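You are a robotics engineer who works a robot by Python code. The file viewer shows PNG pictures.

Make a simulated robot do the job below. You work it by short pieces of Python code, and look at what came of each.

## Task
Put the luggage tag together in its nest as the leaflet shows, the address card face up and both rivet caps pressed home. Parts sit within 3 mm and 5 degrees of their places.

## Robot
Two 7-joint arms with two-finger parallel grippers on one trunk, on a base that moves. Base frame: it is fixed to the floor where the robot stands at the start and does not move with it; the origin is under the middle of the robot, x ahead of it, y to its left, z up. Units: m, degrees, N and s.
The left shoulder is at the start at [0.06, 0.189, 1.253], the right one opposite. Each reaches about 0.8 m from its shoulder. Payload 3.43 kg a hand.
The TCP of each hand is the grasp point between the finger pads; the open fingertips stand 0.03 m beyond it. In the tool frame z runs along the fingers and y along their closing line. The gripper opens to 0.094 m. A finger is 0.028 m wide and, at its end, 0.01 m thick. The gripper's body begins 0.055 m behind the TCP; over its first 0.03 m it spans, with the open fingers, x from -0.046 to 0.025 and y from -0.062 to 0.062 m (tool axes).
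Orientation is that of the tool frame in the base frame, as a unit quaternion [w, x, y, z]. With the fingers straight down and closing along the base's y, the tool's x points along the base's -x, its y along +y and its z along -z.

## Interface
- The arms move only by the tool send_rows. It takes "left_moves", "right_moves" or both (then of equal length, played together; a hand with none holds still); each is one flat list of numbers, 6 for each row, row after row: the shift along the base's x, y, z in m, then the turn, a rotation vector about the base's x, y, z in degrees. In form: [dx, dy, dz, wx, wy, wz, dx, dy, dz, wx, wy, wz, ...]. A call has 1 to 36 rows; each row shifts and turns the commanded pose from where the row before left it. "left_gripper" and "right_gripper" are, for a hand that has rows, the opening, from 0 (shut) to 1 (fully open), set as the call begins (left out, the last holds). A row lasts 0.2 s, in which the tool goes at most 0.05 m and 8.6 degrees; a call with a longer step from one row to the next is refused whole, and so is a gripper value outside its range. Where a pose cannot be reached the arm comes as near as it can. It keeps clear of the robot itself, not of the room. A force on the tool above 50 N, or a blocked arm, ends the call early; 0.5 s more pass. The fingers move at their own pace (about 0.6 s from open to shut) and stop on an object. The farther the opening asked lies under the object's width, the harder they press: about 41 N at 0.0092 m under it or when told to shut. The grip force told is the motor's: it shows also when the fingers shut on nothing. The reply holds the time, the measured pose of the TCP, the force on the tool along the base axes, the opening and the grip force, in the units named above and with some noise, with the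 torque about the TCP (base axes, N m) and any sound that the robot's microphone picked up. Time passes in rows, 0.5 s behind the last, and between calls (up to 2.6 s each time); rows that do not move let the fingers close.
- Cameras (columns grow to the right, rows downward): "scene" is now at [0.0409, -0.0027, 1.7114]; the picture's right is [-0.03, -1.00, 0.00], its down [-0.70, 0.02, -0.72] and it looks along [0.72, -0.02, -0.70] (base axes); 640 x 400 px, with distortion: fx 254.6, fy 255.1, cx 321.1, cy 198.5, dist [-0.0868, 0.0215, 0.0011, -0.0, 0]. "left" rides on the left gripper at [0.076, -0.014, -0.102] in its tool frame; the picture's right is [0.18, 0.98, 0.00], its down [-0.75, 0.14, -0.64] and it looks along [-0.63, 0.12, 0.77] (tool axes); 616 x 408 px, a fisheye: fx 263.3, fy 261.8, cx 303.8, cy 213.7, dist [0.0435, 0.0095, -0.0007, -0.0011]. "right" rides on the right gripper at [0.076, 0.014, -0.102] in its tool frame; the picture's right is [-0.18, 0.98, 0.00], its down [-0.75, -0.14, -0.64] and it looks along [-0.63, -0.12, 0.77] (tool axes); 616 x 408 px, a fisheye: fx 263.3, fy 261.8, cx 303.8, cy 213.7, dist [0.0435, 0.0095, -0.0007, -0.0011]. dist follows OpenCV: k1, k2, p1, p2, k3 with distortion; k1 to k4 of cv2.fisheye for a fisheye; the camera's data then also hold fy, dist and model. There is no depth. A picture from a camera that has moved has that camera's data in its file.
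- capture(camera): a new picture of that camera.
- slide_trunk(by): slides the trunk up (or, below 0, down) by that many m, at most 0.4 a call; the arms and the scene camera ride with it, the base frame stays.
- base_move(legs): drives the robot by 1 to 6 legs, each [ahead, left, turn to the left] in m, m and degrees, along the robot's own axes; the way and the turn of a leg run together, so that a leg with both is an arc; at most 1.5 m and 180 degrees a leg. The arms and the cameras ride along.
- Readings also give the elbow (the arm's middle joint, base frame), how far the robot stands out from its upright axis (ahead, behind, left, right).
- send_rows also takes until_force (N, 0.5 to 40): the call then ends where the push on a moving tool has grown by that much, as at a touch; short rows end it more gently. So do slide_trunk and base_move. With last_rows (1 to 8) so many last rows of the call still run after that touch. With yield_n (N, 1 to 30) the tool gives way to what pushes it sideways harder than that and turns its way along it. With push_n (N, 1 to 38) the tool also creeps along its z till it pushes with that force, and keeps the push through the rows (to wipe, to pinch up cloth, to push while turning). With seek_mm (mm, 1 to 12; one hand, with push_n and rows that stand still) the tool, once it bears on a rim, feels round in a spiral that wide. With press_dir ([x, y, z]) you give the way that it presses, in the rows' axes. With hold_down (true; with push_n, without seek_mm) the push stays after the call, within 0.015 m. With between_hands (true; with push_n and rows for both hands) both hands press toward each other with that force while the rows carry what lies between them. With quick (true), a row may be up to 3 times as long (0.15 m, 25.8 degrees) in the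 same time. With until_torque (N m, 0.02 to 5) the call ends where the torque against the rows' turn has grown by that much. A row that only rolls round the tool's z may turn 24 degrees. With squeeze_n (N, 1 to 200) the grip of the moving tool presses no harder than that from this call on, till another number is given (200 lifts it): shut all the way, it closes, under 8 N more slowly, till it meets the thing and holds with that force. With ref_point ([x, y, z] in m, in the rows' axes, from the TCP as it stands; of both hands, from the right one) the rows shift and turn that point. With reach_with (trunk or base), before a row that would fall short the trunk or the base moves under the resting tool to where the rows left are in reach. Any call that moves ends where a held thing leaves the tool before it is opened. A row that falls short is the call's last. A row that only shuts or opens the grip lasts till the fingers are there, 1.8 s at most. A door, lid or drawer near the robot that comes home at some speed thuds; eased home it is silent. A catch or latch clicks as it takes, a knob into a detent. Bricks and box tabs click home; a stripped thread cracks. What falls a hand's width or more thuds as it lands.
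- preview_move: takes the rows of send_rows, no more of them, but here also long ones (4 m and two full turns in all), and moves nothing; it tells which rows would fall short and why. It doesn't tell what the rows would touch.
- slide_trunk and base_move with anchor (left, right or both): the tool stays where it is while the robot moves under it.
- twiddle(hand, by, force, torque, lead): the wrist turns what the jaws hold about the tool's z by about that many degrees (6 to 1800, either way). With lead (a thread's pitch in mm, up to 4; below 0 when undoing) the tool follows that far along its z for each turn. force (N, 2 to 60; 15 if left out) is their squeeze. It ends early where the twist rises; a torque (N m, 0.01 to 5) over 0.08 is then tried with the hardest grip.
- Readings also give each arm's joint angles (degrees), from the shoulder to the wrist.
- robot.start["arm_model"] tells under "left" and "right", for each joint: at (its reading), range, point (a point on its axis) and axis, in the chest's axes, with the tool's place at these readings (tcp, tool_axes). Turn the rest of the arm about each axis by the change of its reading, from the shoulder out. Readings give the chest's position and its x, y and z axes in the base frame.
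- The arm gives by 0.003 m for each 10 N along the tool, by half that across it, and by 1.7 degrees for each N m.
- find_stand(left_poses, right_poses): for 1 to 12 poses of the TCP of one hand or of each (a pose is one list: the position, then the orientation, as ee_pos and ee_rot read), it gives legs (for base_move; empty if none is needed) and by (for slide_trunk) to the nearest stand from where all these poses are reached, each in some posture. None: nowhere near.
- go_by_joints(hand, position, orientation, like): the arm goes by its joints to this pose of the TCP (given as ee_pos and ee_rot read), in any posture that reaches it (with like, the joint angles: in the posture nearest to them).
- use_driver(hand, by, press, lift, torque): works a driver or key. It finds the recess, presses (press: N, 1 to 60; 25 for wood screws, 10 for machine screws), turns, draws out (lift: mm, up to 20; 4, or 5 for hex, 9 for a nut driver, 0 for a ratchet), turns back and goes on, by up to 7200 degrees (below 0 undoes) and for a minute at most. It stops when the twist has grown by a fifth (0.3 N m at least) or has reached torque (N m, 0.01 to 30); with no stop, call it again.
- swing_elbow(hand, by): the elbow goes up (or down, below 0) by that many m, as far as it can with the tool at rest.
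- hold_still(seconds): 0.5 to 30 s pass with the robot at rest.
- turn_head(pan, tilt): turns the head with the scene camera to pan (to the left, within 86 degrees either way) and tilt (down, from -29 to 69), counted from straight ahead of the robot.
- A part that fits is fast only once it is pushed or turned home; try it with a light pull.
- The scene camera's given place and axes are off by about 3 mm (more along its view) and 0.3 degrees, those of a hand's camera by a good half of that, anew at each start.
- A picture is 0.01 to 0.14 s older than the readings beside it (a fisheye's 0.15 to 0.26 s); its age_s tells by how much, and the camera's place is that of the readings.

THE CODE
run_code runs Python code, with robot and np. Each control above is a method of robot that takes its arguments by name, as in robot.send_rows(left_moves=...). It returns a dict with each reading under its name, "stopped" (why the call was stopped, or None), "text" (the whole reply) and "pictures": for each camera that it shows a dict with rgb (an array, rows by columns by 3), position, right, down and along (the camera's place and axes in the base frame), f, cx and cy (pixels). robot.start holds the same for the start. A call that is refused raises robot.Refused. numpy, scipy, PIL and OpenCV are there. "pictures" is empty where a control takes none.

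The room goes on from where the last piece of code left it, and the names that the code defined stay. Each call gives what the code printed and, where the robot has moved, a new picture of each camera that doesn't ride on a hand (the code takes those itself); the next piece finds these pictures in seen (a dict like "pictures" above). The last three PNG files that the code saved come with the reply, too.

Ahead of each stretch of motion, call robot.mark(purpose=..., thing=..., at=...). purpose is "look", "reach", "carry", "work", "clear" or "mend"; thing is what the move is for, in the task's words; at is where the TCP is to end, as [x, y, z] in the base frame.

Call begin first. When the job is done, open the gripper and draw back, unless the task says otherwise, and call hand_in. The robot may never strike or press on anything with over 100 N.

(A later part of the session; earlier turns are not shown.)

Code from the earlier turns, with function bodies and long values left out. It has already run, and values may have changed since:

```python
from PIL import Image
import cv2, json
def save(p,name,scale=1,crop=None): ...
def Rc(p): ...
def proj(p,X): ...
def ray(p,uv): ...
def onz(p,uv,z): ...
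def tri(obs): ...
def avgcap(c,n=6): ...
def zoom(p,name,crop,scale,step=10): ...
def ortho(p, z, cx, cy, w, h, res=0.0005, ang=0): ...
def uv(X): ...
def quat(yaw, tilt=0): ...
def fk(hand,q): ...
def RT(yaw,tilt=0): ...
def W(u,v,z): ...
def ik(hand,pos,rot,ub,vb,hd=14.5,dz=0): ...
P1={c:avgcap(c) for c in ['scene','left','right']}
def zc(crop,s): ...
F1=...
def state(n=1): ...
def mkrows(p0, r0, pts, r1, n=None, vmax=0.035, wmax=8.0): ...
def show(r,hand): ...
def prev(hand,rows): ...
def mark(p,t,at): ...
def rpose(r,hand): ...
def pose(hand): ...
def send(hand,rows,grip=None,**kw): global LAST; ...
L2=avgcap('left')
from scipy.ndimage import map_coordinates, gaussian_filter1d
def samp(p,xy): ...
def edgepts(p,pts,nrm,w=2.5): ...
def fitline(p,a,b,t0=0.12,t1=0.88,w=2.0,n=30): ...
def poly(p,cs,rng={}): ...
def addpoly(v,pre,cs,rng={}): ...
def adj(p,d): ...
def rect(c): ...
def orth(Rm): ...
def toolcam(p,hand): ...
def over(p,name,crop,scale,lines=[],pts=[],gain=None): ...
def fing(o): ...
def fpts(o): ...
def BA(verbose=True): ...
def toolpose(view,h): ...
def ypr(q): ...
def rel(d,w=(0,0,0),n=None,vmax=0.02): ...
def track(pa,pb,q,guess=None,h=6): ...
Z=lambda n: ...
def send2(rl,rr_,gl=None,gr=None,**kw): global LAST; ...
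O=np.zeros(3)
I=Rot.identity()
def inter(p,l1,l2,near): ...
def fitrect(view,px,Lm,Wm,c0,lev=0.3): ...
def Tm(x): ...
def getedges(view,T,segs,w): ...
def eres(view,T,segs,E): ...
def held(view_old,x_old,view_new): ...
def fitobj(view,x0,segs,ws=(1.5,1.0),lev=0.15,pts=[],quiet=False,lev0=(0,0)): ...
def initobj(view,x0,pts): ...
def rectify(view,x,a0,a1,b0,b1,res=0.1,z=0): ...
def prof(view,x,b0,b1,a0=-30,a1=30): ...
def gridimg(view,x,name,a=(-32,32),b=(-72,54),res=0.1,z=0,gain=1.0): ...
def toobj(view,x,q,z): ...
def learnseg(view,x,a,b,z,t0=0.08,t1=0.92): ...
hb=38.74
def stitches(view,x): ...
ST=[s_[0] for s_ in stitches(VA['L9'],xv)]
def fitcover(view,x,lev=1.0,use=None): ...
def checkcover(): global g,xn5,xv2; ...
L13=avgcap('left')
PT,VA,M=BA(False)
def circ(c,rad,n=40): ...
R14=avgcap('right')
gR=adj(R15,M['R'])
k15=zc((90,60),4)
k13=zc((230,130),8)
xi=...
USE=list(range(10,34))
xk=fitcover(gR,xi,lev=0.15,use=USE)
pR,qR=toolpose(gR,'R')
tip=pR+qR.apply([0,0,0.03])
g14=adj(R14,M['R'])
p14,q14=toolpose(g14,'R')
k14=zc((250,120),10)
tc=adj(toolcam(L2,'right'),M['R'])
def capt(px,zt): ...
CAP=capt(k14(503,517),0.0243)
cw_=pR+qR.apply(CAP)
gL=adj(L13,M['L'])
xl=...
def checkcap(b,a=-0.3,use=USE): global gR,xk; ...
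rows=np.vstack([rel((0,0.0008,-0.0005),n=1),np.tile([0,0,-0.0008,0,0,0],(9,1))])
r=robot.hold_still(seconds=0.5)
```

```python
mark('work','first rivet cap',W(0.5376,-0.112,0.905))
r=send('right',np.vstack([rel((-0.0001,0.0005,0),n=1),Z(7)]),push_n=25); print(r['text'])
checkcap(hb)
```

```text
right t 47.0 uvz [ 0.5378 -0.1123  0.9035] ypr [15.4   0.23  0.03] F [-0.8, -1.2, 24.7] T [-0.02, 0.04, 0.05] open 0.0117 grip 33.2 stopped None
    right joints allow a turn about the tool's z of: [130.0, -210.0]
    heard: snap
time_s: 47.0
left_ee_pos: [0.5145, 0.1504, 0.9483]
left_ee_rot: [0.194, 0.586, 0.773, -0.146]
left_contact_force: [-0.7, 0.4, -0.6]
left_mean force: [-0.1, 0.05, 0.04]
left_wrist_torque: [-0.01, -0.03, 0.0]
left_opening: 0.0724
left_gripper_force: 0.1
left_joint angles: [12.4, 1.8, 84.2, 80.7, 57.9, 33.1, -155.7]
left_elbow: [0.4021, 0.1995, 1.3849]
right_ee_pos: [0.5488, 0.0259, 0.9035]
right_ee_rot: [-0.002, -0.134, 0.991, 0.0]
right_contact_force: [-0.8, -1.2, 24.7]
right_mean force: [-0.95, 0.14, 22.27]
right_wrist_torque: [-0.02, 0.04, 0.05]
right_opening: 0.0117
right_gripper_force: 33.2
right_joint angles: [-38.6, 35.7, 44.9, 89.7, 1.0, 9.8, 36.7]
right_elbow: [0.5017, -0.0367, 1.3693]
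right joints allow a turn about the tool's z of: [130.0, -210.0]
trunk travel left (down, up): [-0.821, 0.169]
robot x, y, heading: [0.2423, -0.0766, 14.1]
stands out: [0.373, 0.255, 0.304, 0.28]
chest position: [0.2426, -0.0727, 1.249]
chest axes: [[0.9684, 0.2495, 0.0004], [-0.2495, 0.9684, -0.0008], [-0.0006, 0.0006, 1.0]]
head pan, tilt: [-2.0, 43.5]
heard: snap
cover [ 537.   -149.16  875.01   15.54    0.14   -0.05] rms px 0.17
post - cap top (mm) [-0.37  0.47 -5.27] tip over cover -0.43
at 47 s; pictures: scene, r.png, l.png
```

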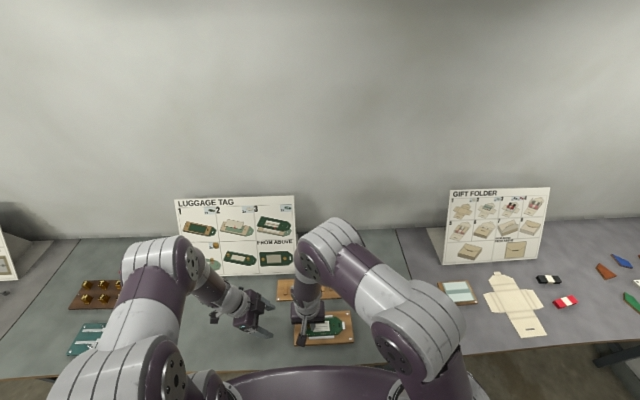

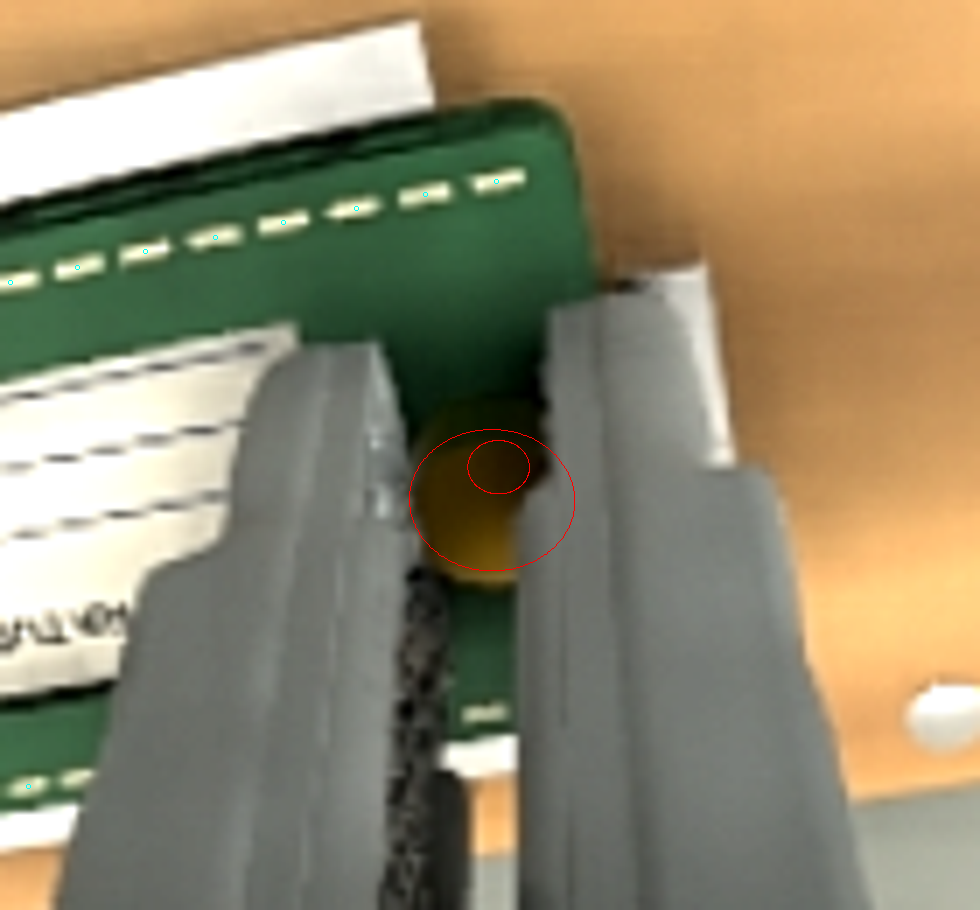

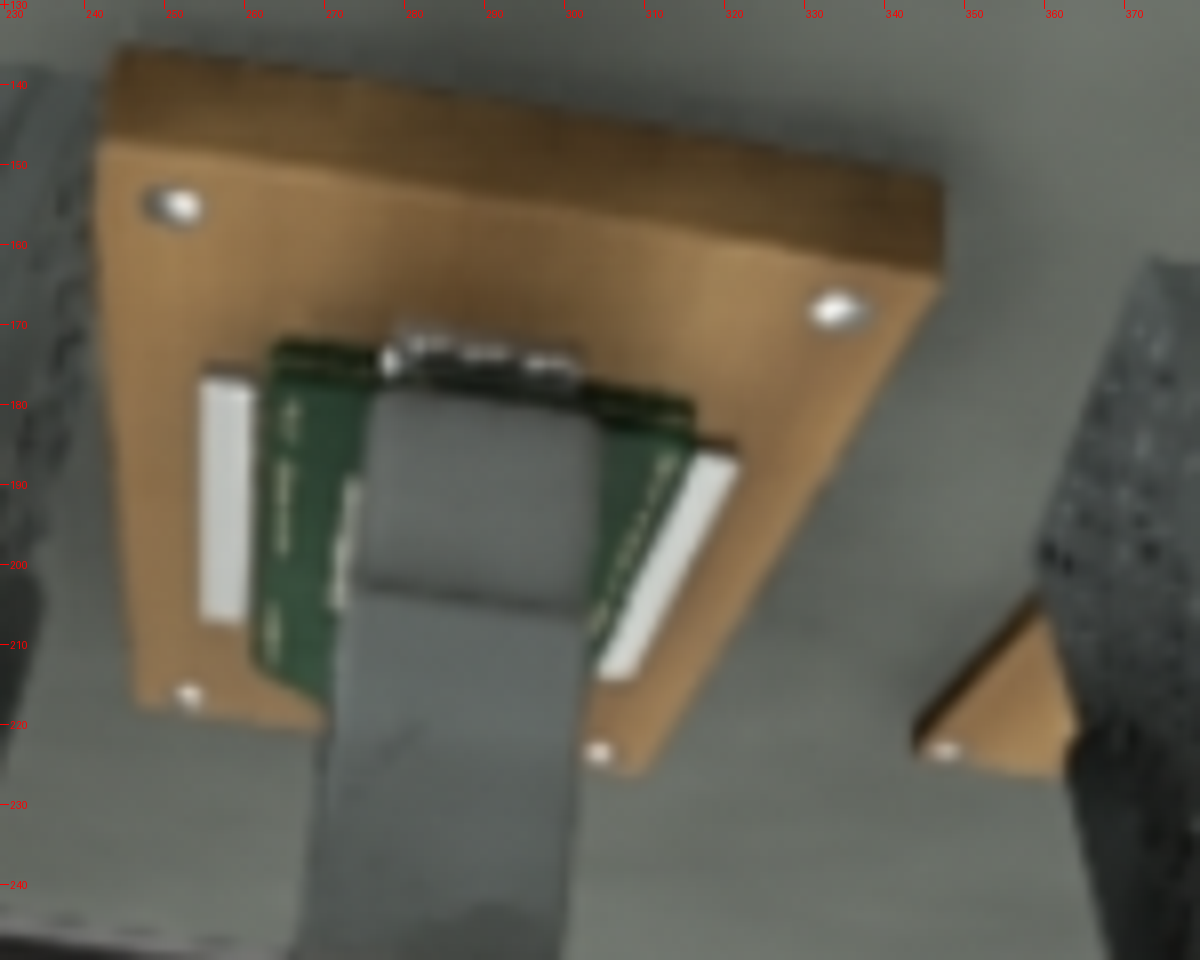

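```python
r=robot.hold_still(seconds=0.5); LAST=r; show(r,'right'); print(r.get('right_mean force'))
Ra=avgcap('right'); La=avgcap('left')
```

```text
right t 47.5 uvz [ 0.5378 -0.1123  0.9035] ypr [15.4   0.23  0.03] F [-1.0, 0.1, 25.4] T [-0.03, 0.03, 0.07] open 0.0117 grip 32.7 stopped None
[-0.7, 0.2, 24.23]
at 48 s; pictures: scene
```

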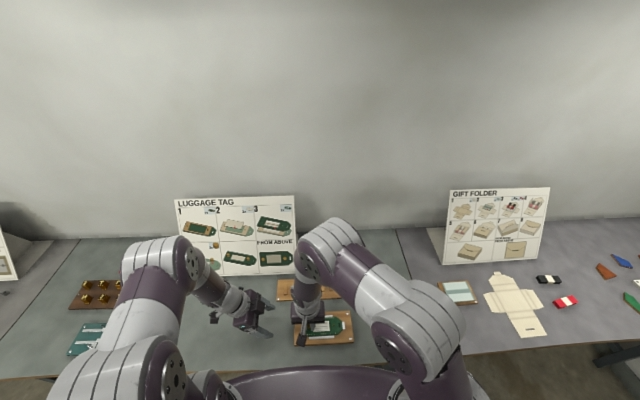

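```python
r=send('right',np.vstack([rel((0,0,0.0018),n=2),Z(1)]))
```

```text
right t 48.2 uvz [ 0.5378 -0.1123  0.9035] ypr [15.4   0.23  0.03] F [-0.3, 0.7, 18.3] T [0.01, 0.02, 0.0] open 0.0117 grip 32.4 stopped None
    right joints allow a turn about the tool's z of: [130.0, -210.0]
at 48 s; pictures: scene
```

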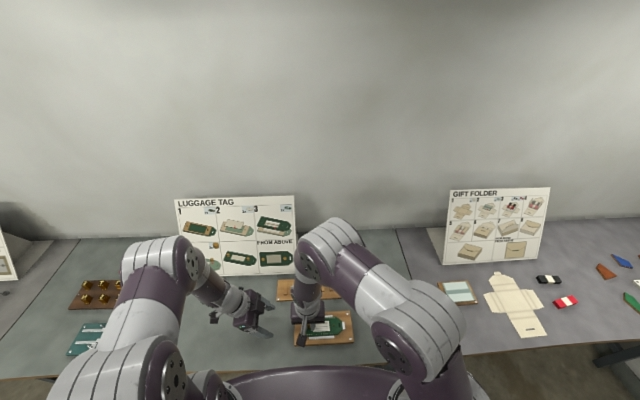

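```python
r=send('right',np.vstack([rel((0,0,0.0073),n=4),Z(2)])); print(r.get('right_mean force'))
Rb=avgcap('right'); Lb=avgcap('left')
def pair(a,b,crop,sc,name,gain=None):
    A=over(a,None,crop,sc,gain=gain);B=over(b,None,crop,sc,gain=gain); im=Image.new('RGB',(A.width*2,A.height)); im.paste(A,(0,0)); im.paste(B,(A.width,0)); im.save(name)
checkcap(hb)
pair(Ra,Rb,(220,95,350,215),6,'r.png',(5,170)); pair(La,Lb,(245,160,330,228),9,'l.png',(5,170))
```

```text
right t 49.5 uvz [ 0.5388 -0.1122  0.904 ] ypr [15.52  0.45  0.06] F [-2.6, 3.1, -0.3] T [0.13, 0.06, -0.01] open 0.0117 grip 32.7 stopped None
    right joints allow a turn about the tool's z of: [130.0, -210.0]
[-1.37, 2.53, -0.82]
cover [ 537.72 -148.74  874.62   15.42    0.46    0.07] rms px 0.2
post - cap top (mm) [-0.2   0.36 -5.88] tip over cover 0.17
at 50 s; pictures: scene, r.png, l.png
```

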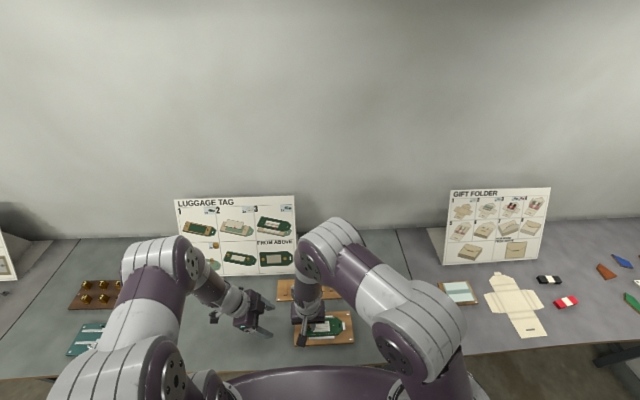

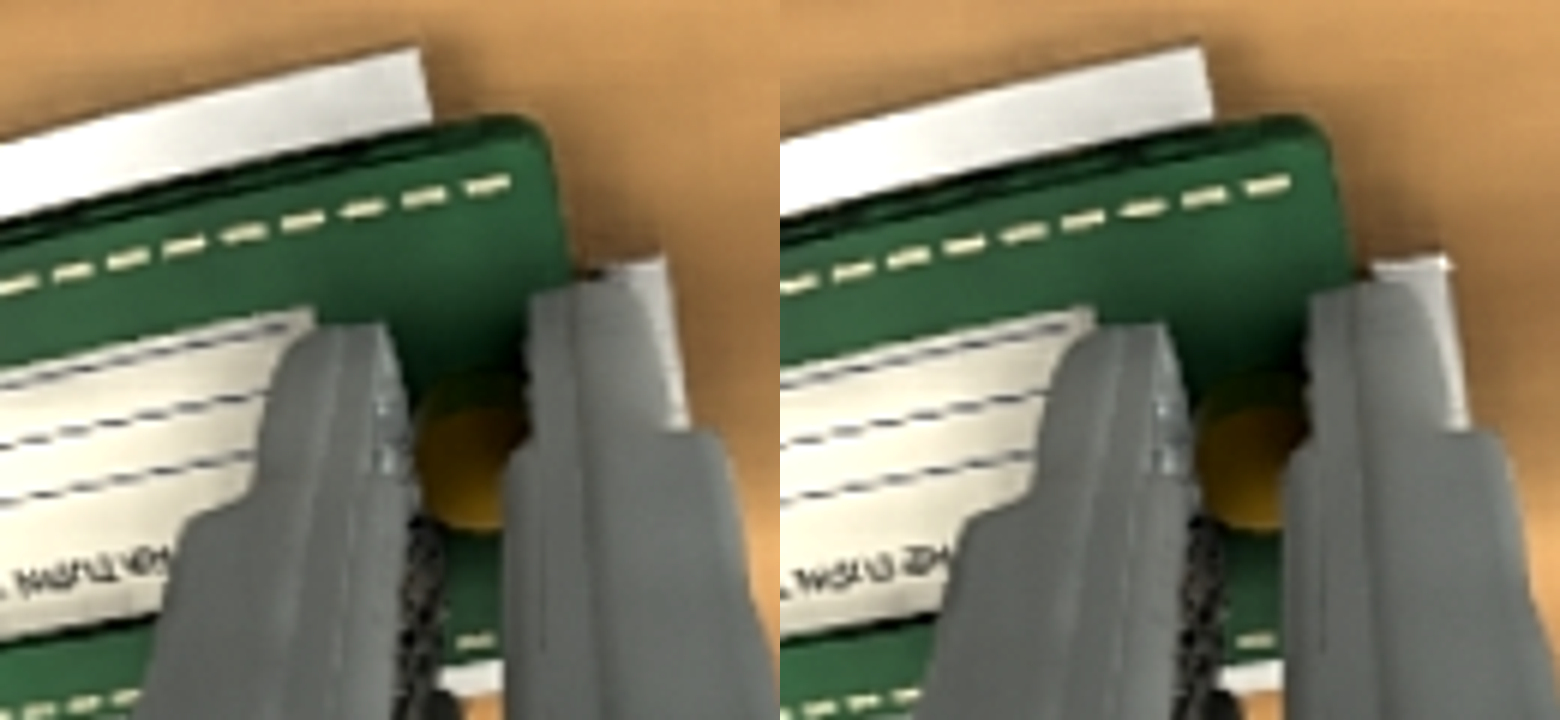

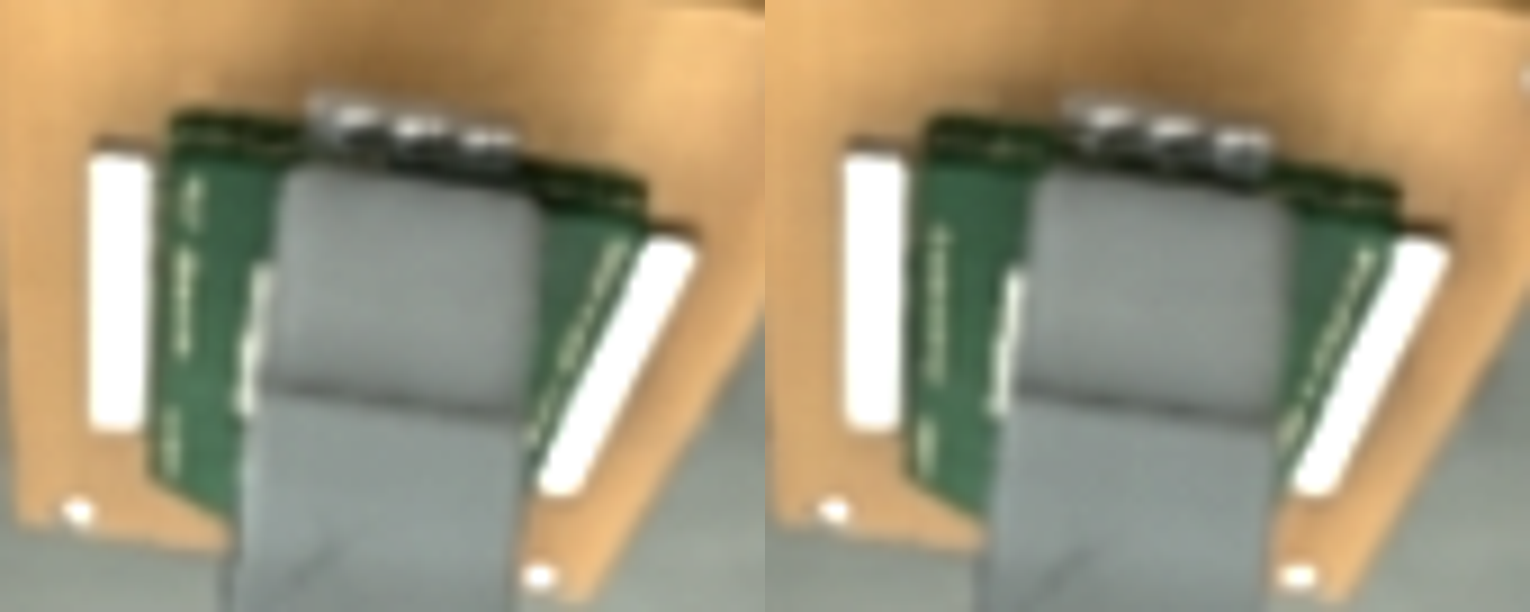

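```python
r=send('right',np.vstack([rel((-0.0001,0.0005,0.0011),n=1),Z(2)])); print(r.get('right_mean force'))
Rb=avgcap('right'); Lb=avgcap('left')
checkcap(hb)
pair(Ra,Rb,(220,95,350,215),6,'r.png',(5,170)); pair(La,Lb,(245,160,330,228),9,'l.png',(5,170))
```

```text
right t 50.2 uvz [ 0.5386 -0.1125  0.9056] ypr [15.29  0.21  0.14] F [-0.3, 2.5, -1.5] T [0.19, 0.05, 0.02] open 0.0117 grip 32.7 stopped None
    right joints allow a turn about the tool's z of: [130.0, -210.0]
[-0.94, 2.63, -1.25]
cover [ 537.99 -149.07  875.62   15.34    0.25    0.29] rms px 0.21
post - cap top (mm) [-0.06  0.29 -6.27] tip over cover 0.56
at 50 s; pictures: scene, r.png, l.png
```

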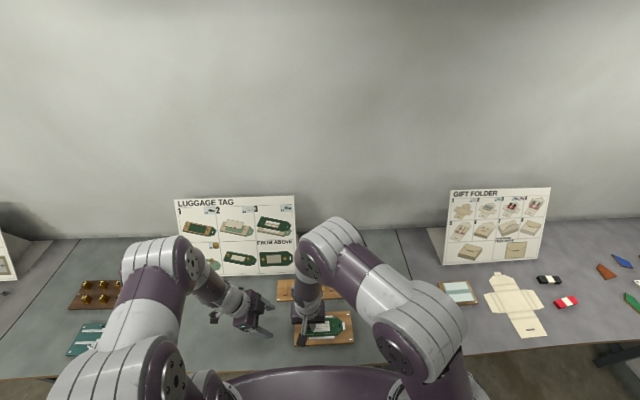

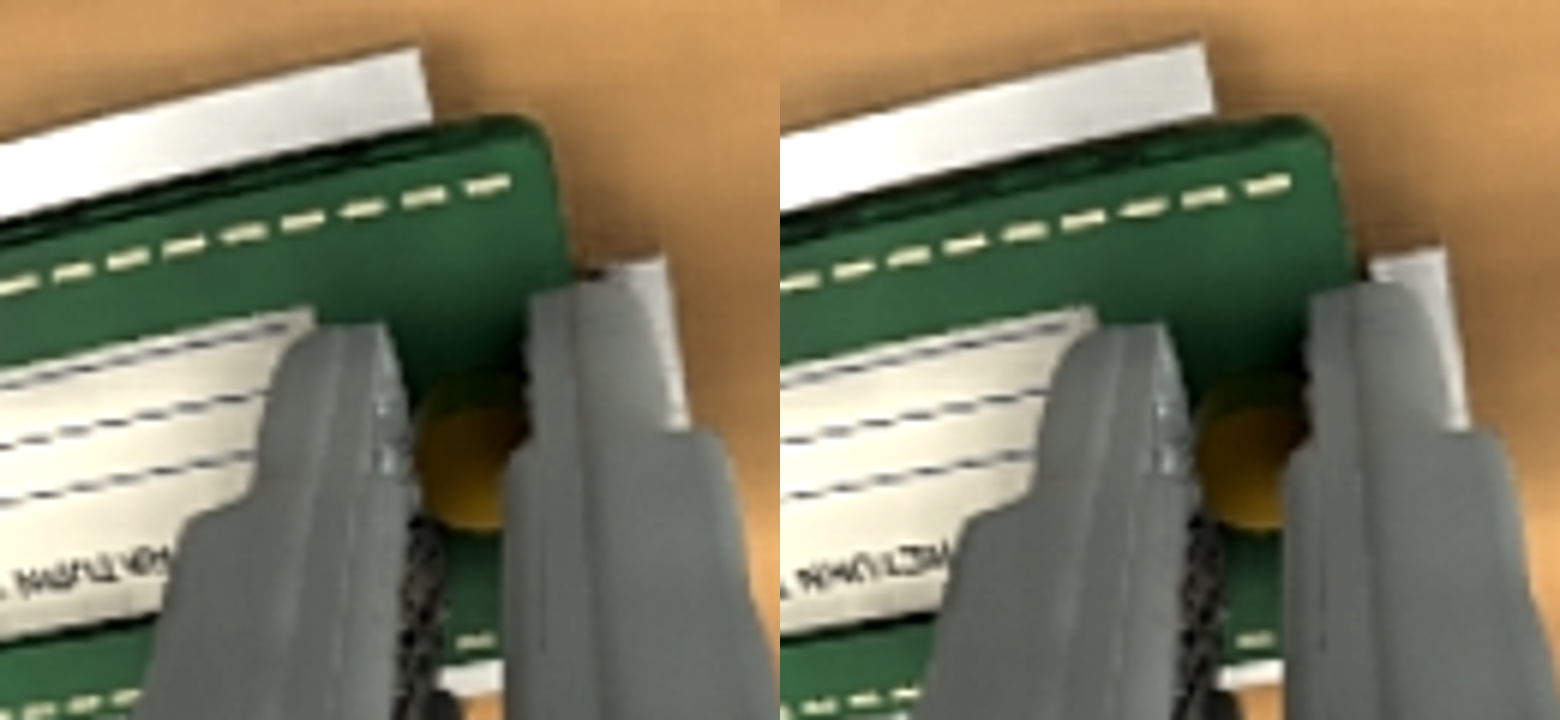

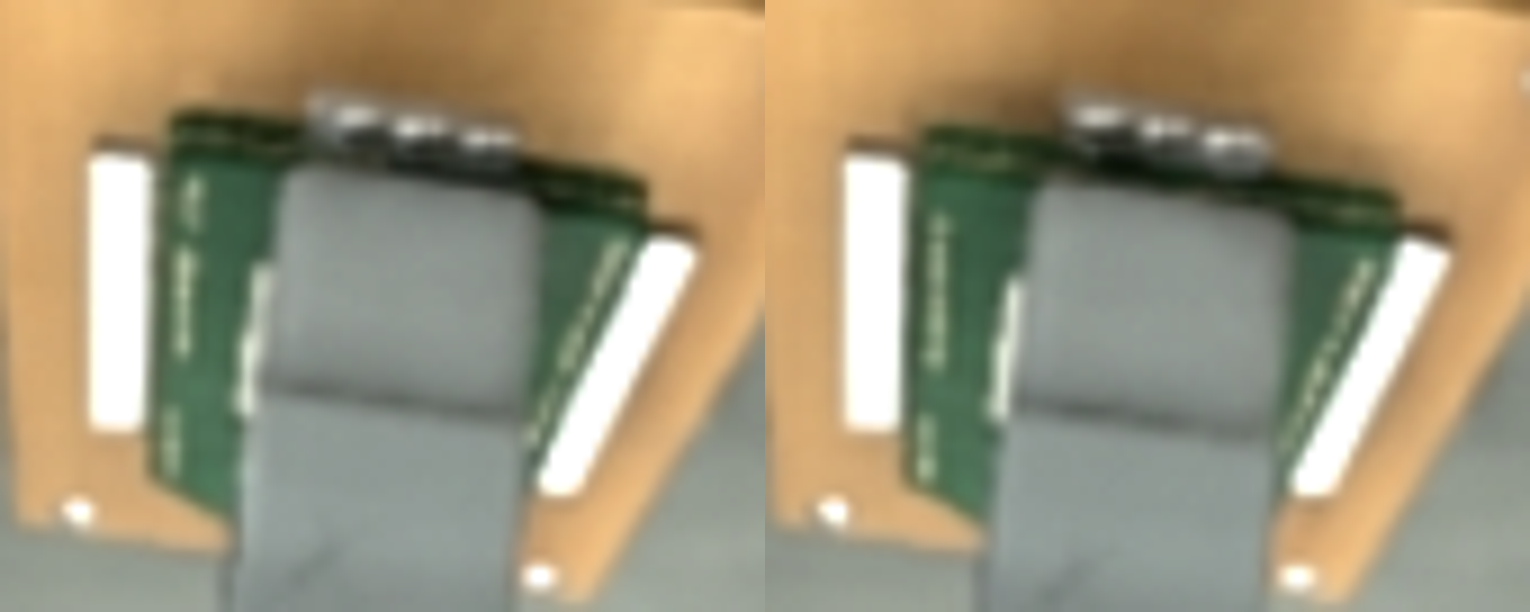

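```python
r=send('right',rel((0,0.0003,-0.0022),n=2))
p,q=pose('right'); RF=RT(15.7,15)
rows=mkrows(p,q,[p+[0,0,0.10],W(0.62,-0.22,0.99),W(0.85,-0.261,0.99),W(0.885,-0.261,0.922)],RF,n=17)
rows=np.vstack([Z(2),[[0,0,0.004,0,0,0]],rows]); rows[3,2]-=0.004
prev('right',np.vstack([rows,rel((0.012,0,-0.038),n=3)]))
print(np.array([uv(x) for x in p+np.cumsum(rows[:,:3],0)]))
```

```text
right t 50.9 uvz [ 0.538  -0.1112  0.904 ] ypr [15.4   0.48 -0.17] F [-1.2, 3.4, 1.0] T [0.05, -0.01, 0.04] open 0.0117 grip 32.5 stopped None
    right joints allow a turn about the tool's z of: [130.0, -210.0]
every row is in reach
[[ 0.538  -0.1112  0.904 ]
 [ 0.538  -0.1112  0.904 ]
 [ 0.538  -0.1112  0.908 ]
 [ 0.5385 -0.1119  0.9159]
 [ 0.5414 -0.1152  0.9324]
 [ 0.5498 -0.1237  0.9504]
 [ 0.5655 -0.1373  0.9651]
 [ 0.5872 -0.1533  0.9749]
 [ 0.613  -0.1698  0.9807]
 [ 0.6416 -0.1857  0.9834]
 [ 0.6722 -0.2005  0.9838]
 [ 0.7037 -0.214   0.9824]
 [ 0.7354 -0.2259  0.9794]
 [ 0.7663 -0.2361  0.9749]
 [ 0.7957 -0.2445  0.969 ]
 [ 0.8227 -0.2511  0.9617]
 [ 0.8462 -0.256   0.9529]
 [ 0.865  -0.2591  0.9426]
 [ 0.8781 -0.2606  0.9317]
 [ 0.885  -0.261   0.922 ]]
at 51 s; pictures: scene
```

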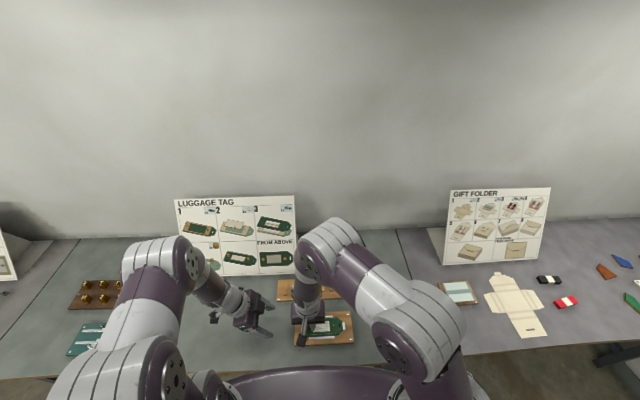

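```python
Sx=avgcap('scene'); Rx=avgcap('right')
pl,ql=pose('left')
def box(p,q,x0,x1,y,z0,z1): return [p+q.apply([[x0,s*y,z0],[x1,s*y,z0],[x1,s*y,z1],[x0,s*y,z1],[x0,s*y,z0]]) for s in (1,-1)]
Sx2=dict(Sx); off=np.mean([proj(P1['scene'],PT[k])[0]-F1[k][2] for k in ['scrNR','scrNL','scrFR','scrFL']],0); print(off); Sx2['cx']-=off[0]; Sx2['cy']-=off[1]
over(Sx2,'s.png',(170,250,300,360),9,box(pl,ql,-0.046,0.025,0.062,-0.055,-0.085)+[pl+ql.apply([[0,0,0.03],[0,0,-0.205]])])
save(Rx,'r.png',2)
```

```text
[ 2.243 -1.34 ]
at 51 s; pictures: s.png, r.png
```

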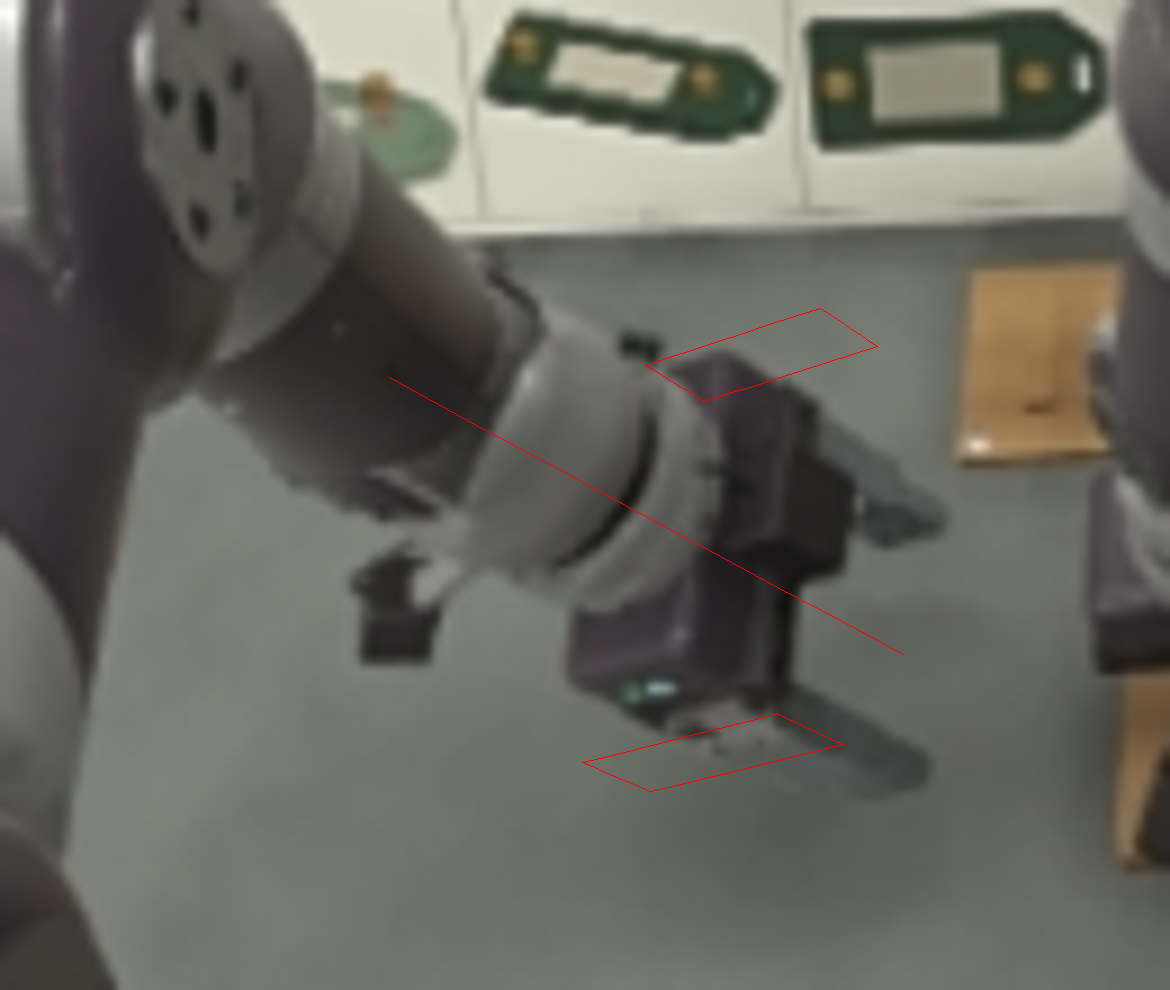

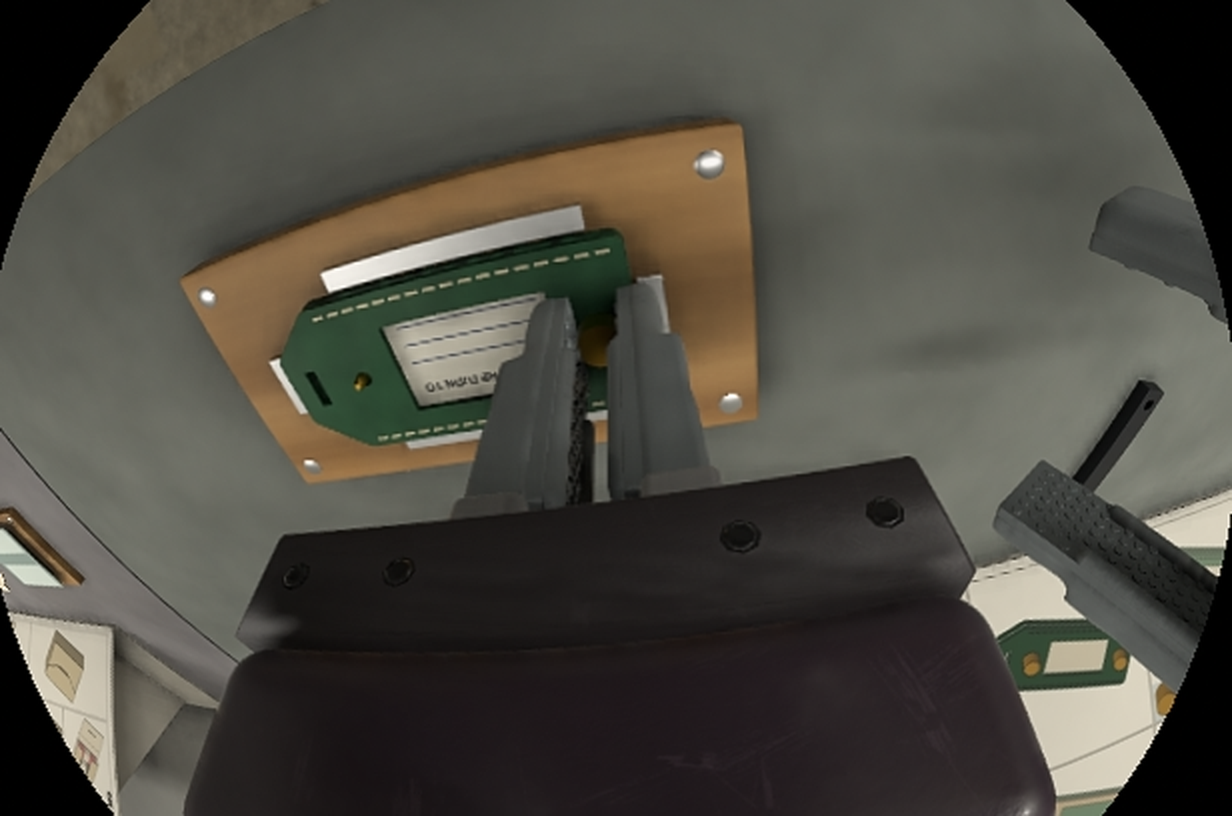

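```python
mark('clear','first rivet cap',W(0.538,-0.112,0.93))
r=send('right',Z(1),grip=0.032)
mark('reach','second rivet cap',W(0.897,-0.261,0.885))
r=send('right',np.vstack([rows[2:],Z(2)])); print(r['right_joint angles'],r['trunk travel left (down, up)'])
R16=avgcap('right'); save(R16,'r.png',2)
L16=avgcap('left'); zoom(L16,'l.png',(230,130,380,250),8)
```

```text
right t 51.4 uvz [ 0.5372 -0.1133  0.9024] ypr [15.4   0.6  -0.15] F [-0.1, 0.3, -1.3] T [0.01, 0.04, 0.02] open 0.0317 grip 0.0 stopped None
    right joints allow a turn about the tool's z of: [130.0, -210.0]
right t 55.5 uvz [ 0.8845 -0.2622  0.9205] ypr [ 15.79 -15.07  -0.12] F [0.6, -0.4, 0.7] T [0.02, -0.01, 0.0] open 0.0317 grip 0.1 stopped None
    right joints allow a turn about the tool's z of: [160.0, -180.0]
[-6.0, 78.3, 10.3, 37.2, -2.1, 39.1, 6.2] [-0.821, 0.169]
at 56 s; pictures: scene, r.png, l.png
```

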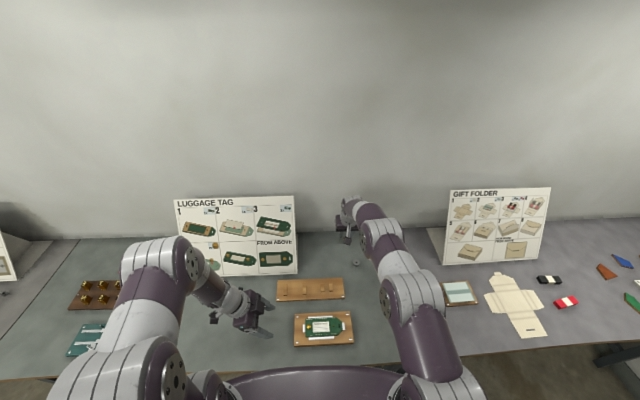

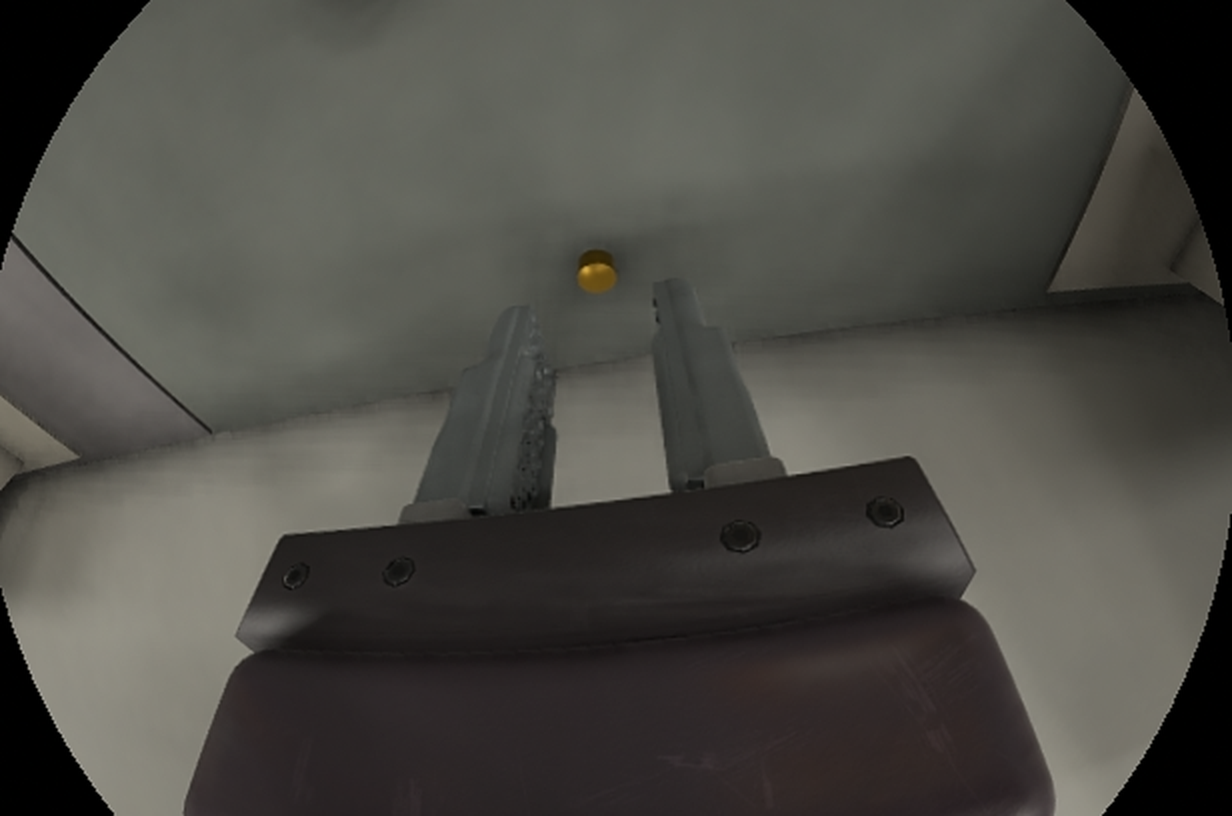

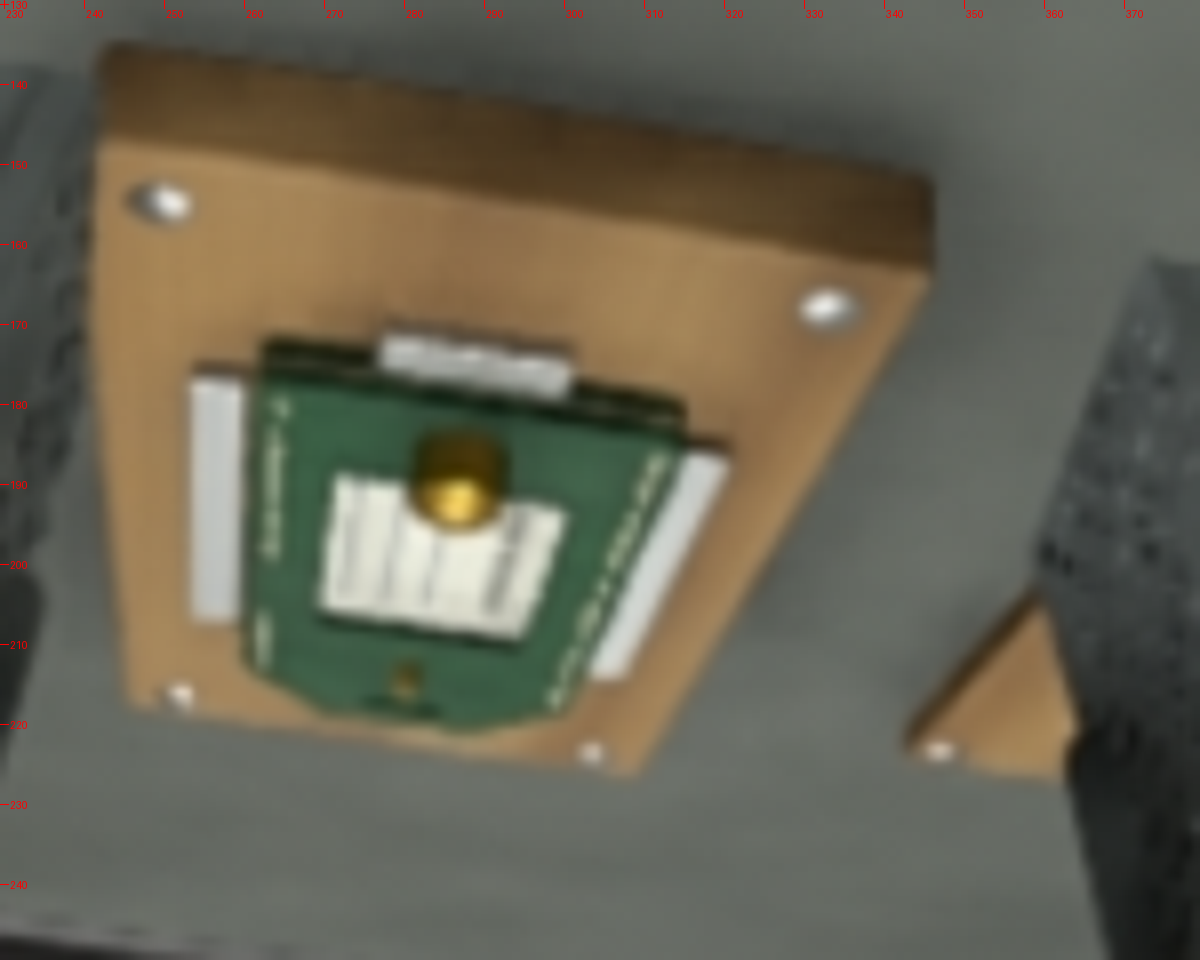

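```python
g16=adj(R16,M['R']); pR,qR=toolpose(g16,'R'); print(uv(pR),ypr(qR))
def blob(p,c,h=16):
    x0,y0=int(c[0])-h,int(c[1])-h; a=cv2.resize(p['rgb'][y0:y0+2*h,x0:x0+2*h],None,fx=8,fy=8,interpolation=cv2.INTER_CUBIC).astype(float)
    m=(a[...,0]-a[...,2])/(a[...,0]+a[...,2]+1)>0.4; yy,xx=np.nonzero(m)
    return np.array([x0+(xx.min()+xx.max()+1)/16-.5,y0+(yy.min()+yy.max()+1)/16-.5]),(np.ptp(xx)/8,np.ptp(yy)/8)
bc,sz=blob(R16,(298,135.5)); capF=onz(g16,bc,0.8557); print(bc,sz,uv(capF),uv(PT['capF']))
print('back edge',uv(onz(g16,(302,181),0.852)))
G=np.array([capF[0],capF[1],0.852+0.0033]); tgt=G-qR.apply([0.0085,0,0.03]); d=uv(tgt-pR); print(uv(tgt),d)
r=send('right',np.vstack([rel(d,n=6),Z(2)]),until_force=5)
R17=avgcap('right'); g17=adj(R17,M['R']); pR,qR=toolpose(g17,'R'); print(uv(pR),ypr(qR),'low corner',uv(pR+qR.apply([0.014,0,0.03])))
over(g17,'r.png',(250,110,350,210),10,[circ([capF[0],capF[1],z],0.0065) for z in (0.852,0.8595)],gain=(10,130))
```

```text
[ 0.8839 -0.2622  0.9215] [ 15.72 -15.09  -0.14]
[297.9375 135.0625] (np.float64(18.25), np.float64(20.25)) [ 0.8969 -0.2631  0.8557] [ 0.8966 -0.2619  0.8551]
back edge [ 0.9477 -0.2687  0.852 ]
[ 0.8973 -0.263   0.8865] [ 0.0134 -0.0008 -0.0351]
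right t 57.6 uvz [ 0.8979 -0.2635  0.884 ] ypr [ 15.79 -15.18  -0.13] F [0.7, 0.1, -0.3] T [0.04, -0.02, -0.01] open 0.0317 grip 0.0 stopped None
    right joints allow a turn about the tool's z of: [160.0, -170.0]
[ 0.8971 -0.2623  0.8861] [ 15.72 -15.03  -0.18] low corner [ 0.8913 -0.2625  0.8535]
at 58 s; pictures: scene, r.png
```

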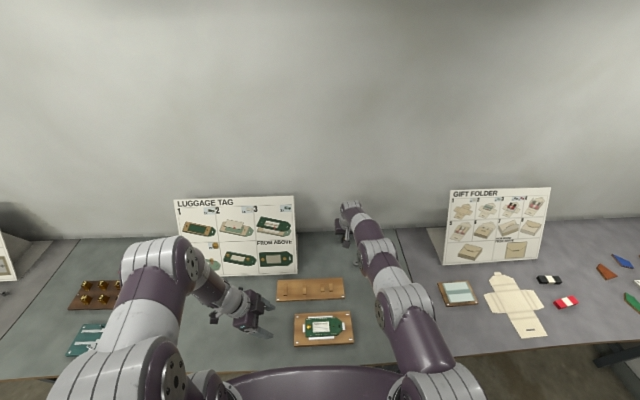

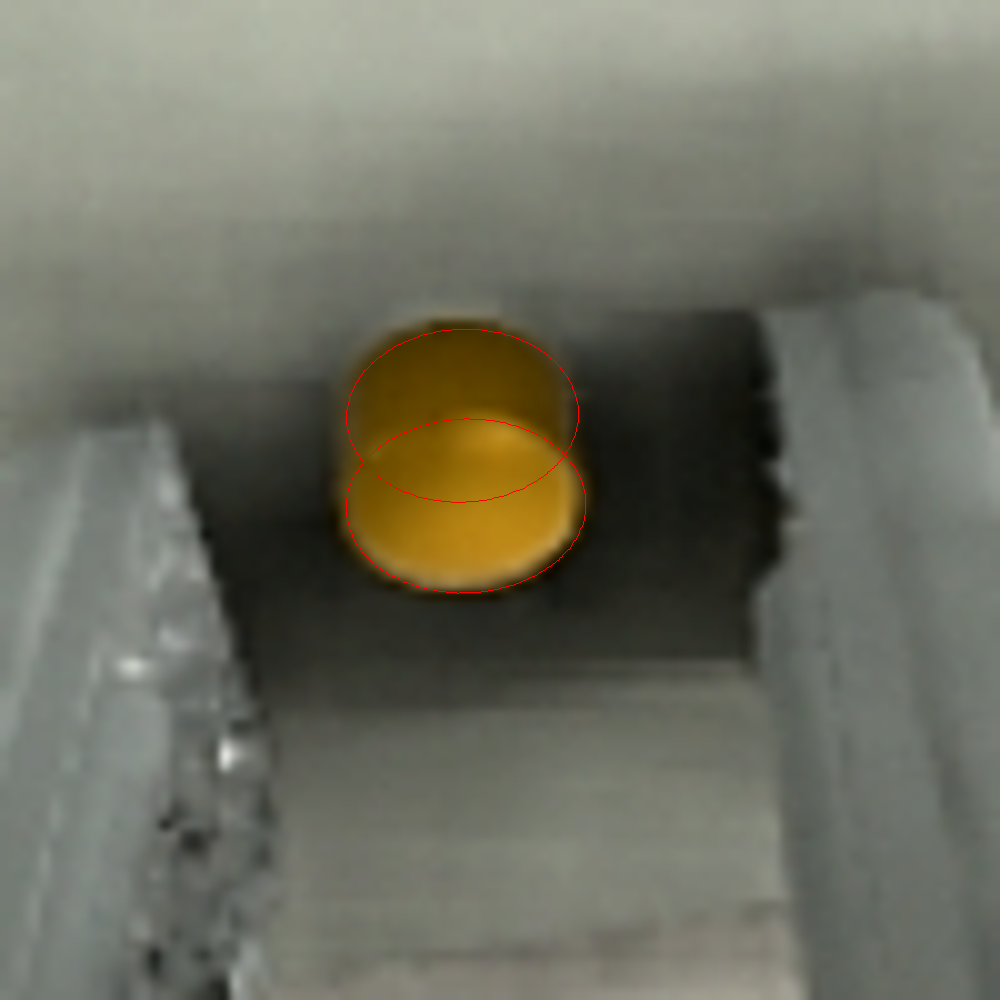

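```python
r=send('right',np.vstack([rel((0,-0.0008,0.0002),n=1),Z(6)]),grip=0.0,squeeze_n=41)
R18=avgcap('right'); g18=adj(R18,M['R']); pR,qR=toolpose(g18,'R'); print(uv(pR),ypr(qR),'low corner',uv(pR+qR.apply([0.014,0,0.03])))
over(g18,'r.png',(250,110,350,210),10,[circ([capF[0],capF[1],z],0.0065) for z in (0.852,0.8595)],gain=(10,130))
```

```text
right t 60.2 uvz [ 0.8976 -0.2629  0.8868] ypr [ 15.8  -15.05  -0.23] F [0.0, -0.6, -0.7] T [0.0, -0.01, -0.02] open 0.0113 grip 40.7 stopped None
    right joints allow a turn about the tool's z of: [160.0, -170.0]
[ 0.8971 -0.2633  0.8876] [ 15.66 -15.08  -0.09] low corner [ 0.8914 -0.2634  0.855 ]
at 60 s; pictures: scene, r.png
```

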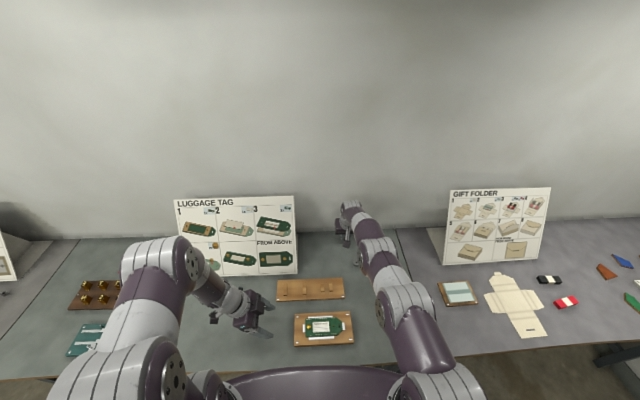

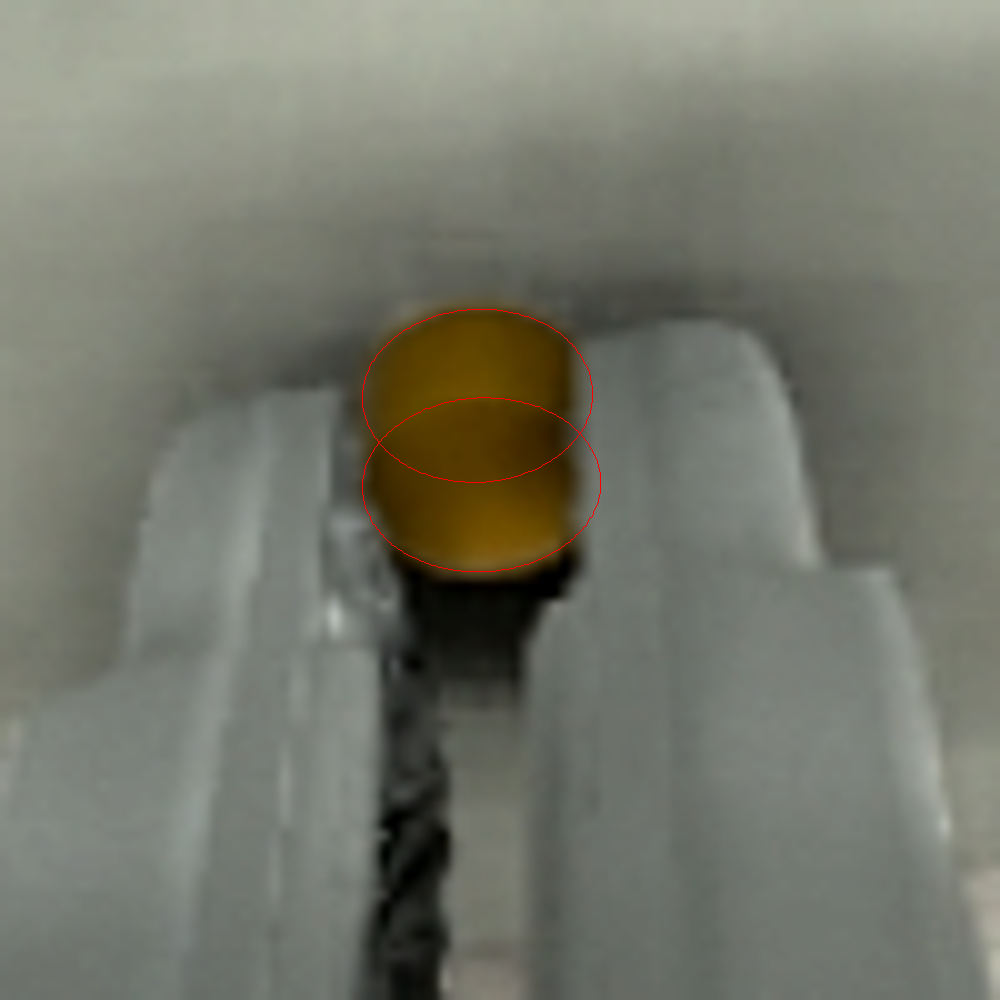

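```python
CAP=qR.inv().apply(np.array([capF[0],capF[1],0.8595])-pR); CAPB=qR.inv().apply(np.array([capF[0],capF[1],0.852])-pR); print(CAP,CAPB)
d=np.array([-0.3587,0.0748,0.033])
rows=mkrows(O,I,[W(-0.012,0,0.075),W(d[0]+0.01,d[1],0.095),W(*d)],None,n=15)
pv=robot.preview_move(right_moves=[float(x) for x in np.vstack([rows,rel((0,0,-0.02),n=1)]).ravel()])['text']; print(pv)
if 'every row' in pv:
    mark('carry','second rivet cap',W(0.5385,-0.1885,0.910))
    r=send('right',np.vstack([rows,Z(2)])); print(r['right_joint angles'])
    R19=avgcap('right'); gR=adj(R19,M['R']); zoom(R19,'r.png',(200,60,520,260),4)
    L19=avgcap('left'); zoom(L19,'l.png',(230,160,330,245),12)
```

```text
[0.0075 0.0002 0.0271] [0.0094 0.0002 0.0343]
every row is in reach
right t 64.3 uvz [ 0.5405 -0.1901  0.919 ] ypr [ 15.67 -15.18  -0.12] F [0.4, -0.3, -0.1] T [0.01, 0.01, 0.02] open 0.011 grip 40.9 stopped None
    right joints allow a turn about the tool's z of: [60.0, -360.0]
[-32.1, -4.8, 93.8, 76.8, -82.2, 7.9, 112.1]
at 64 s; pictures: scene, r.png, l.png
```

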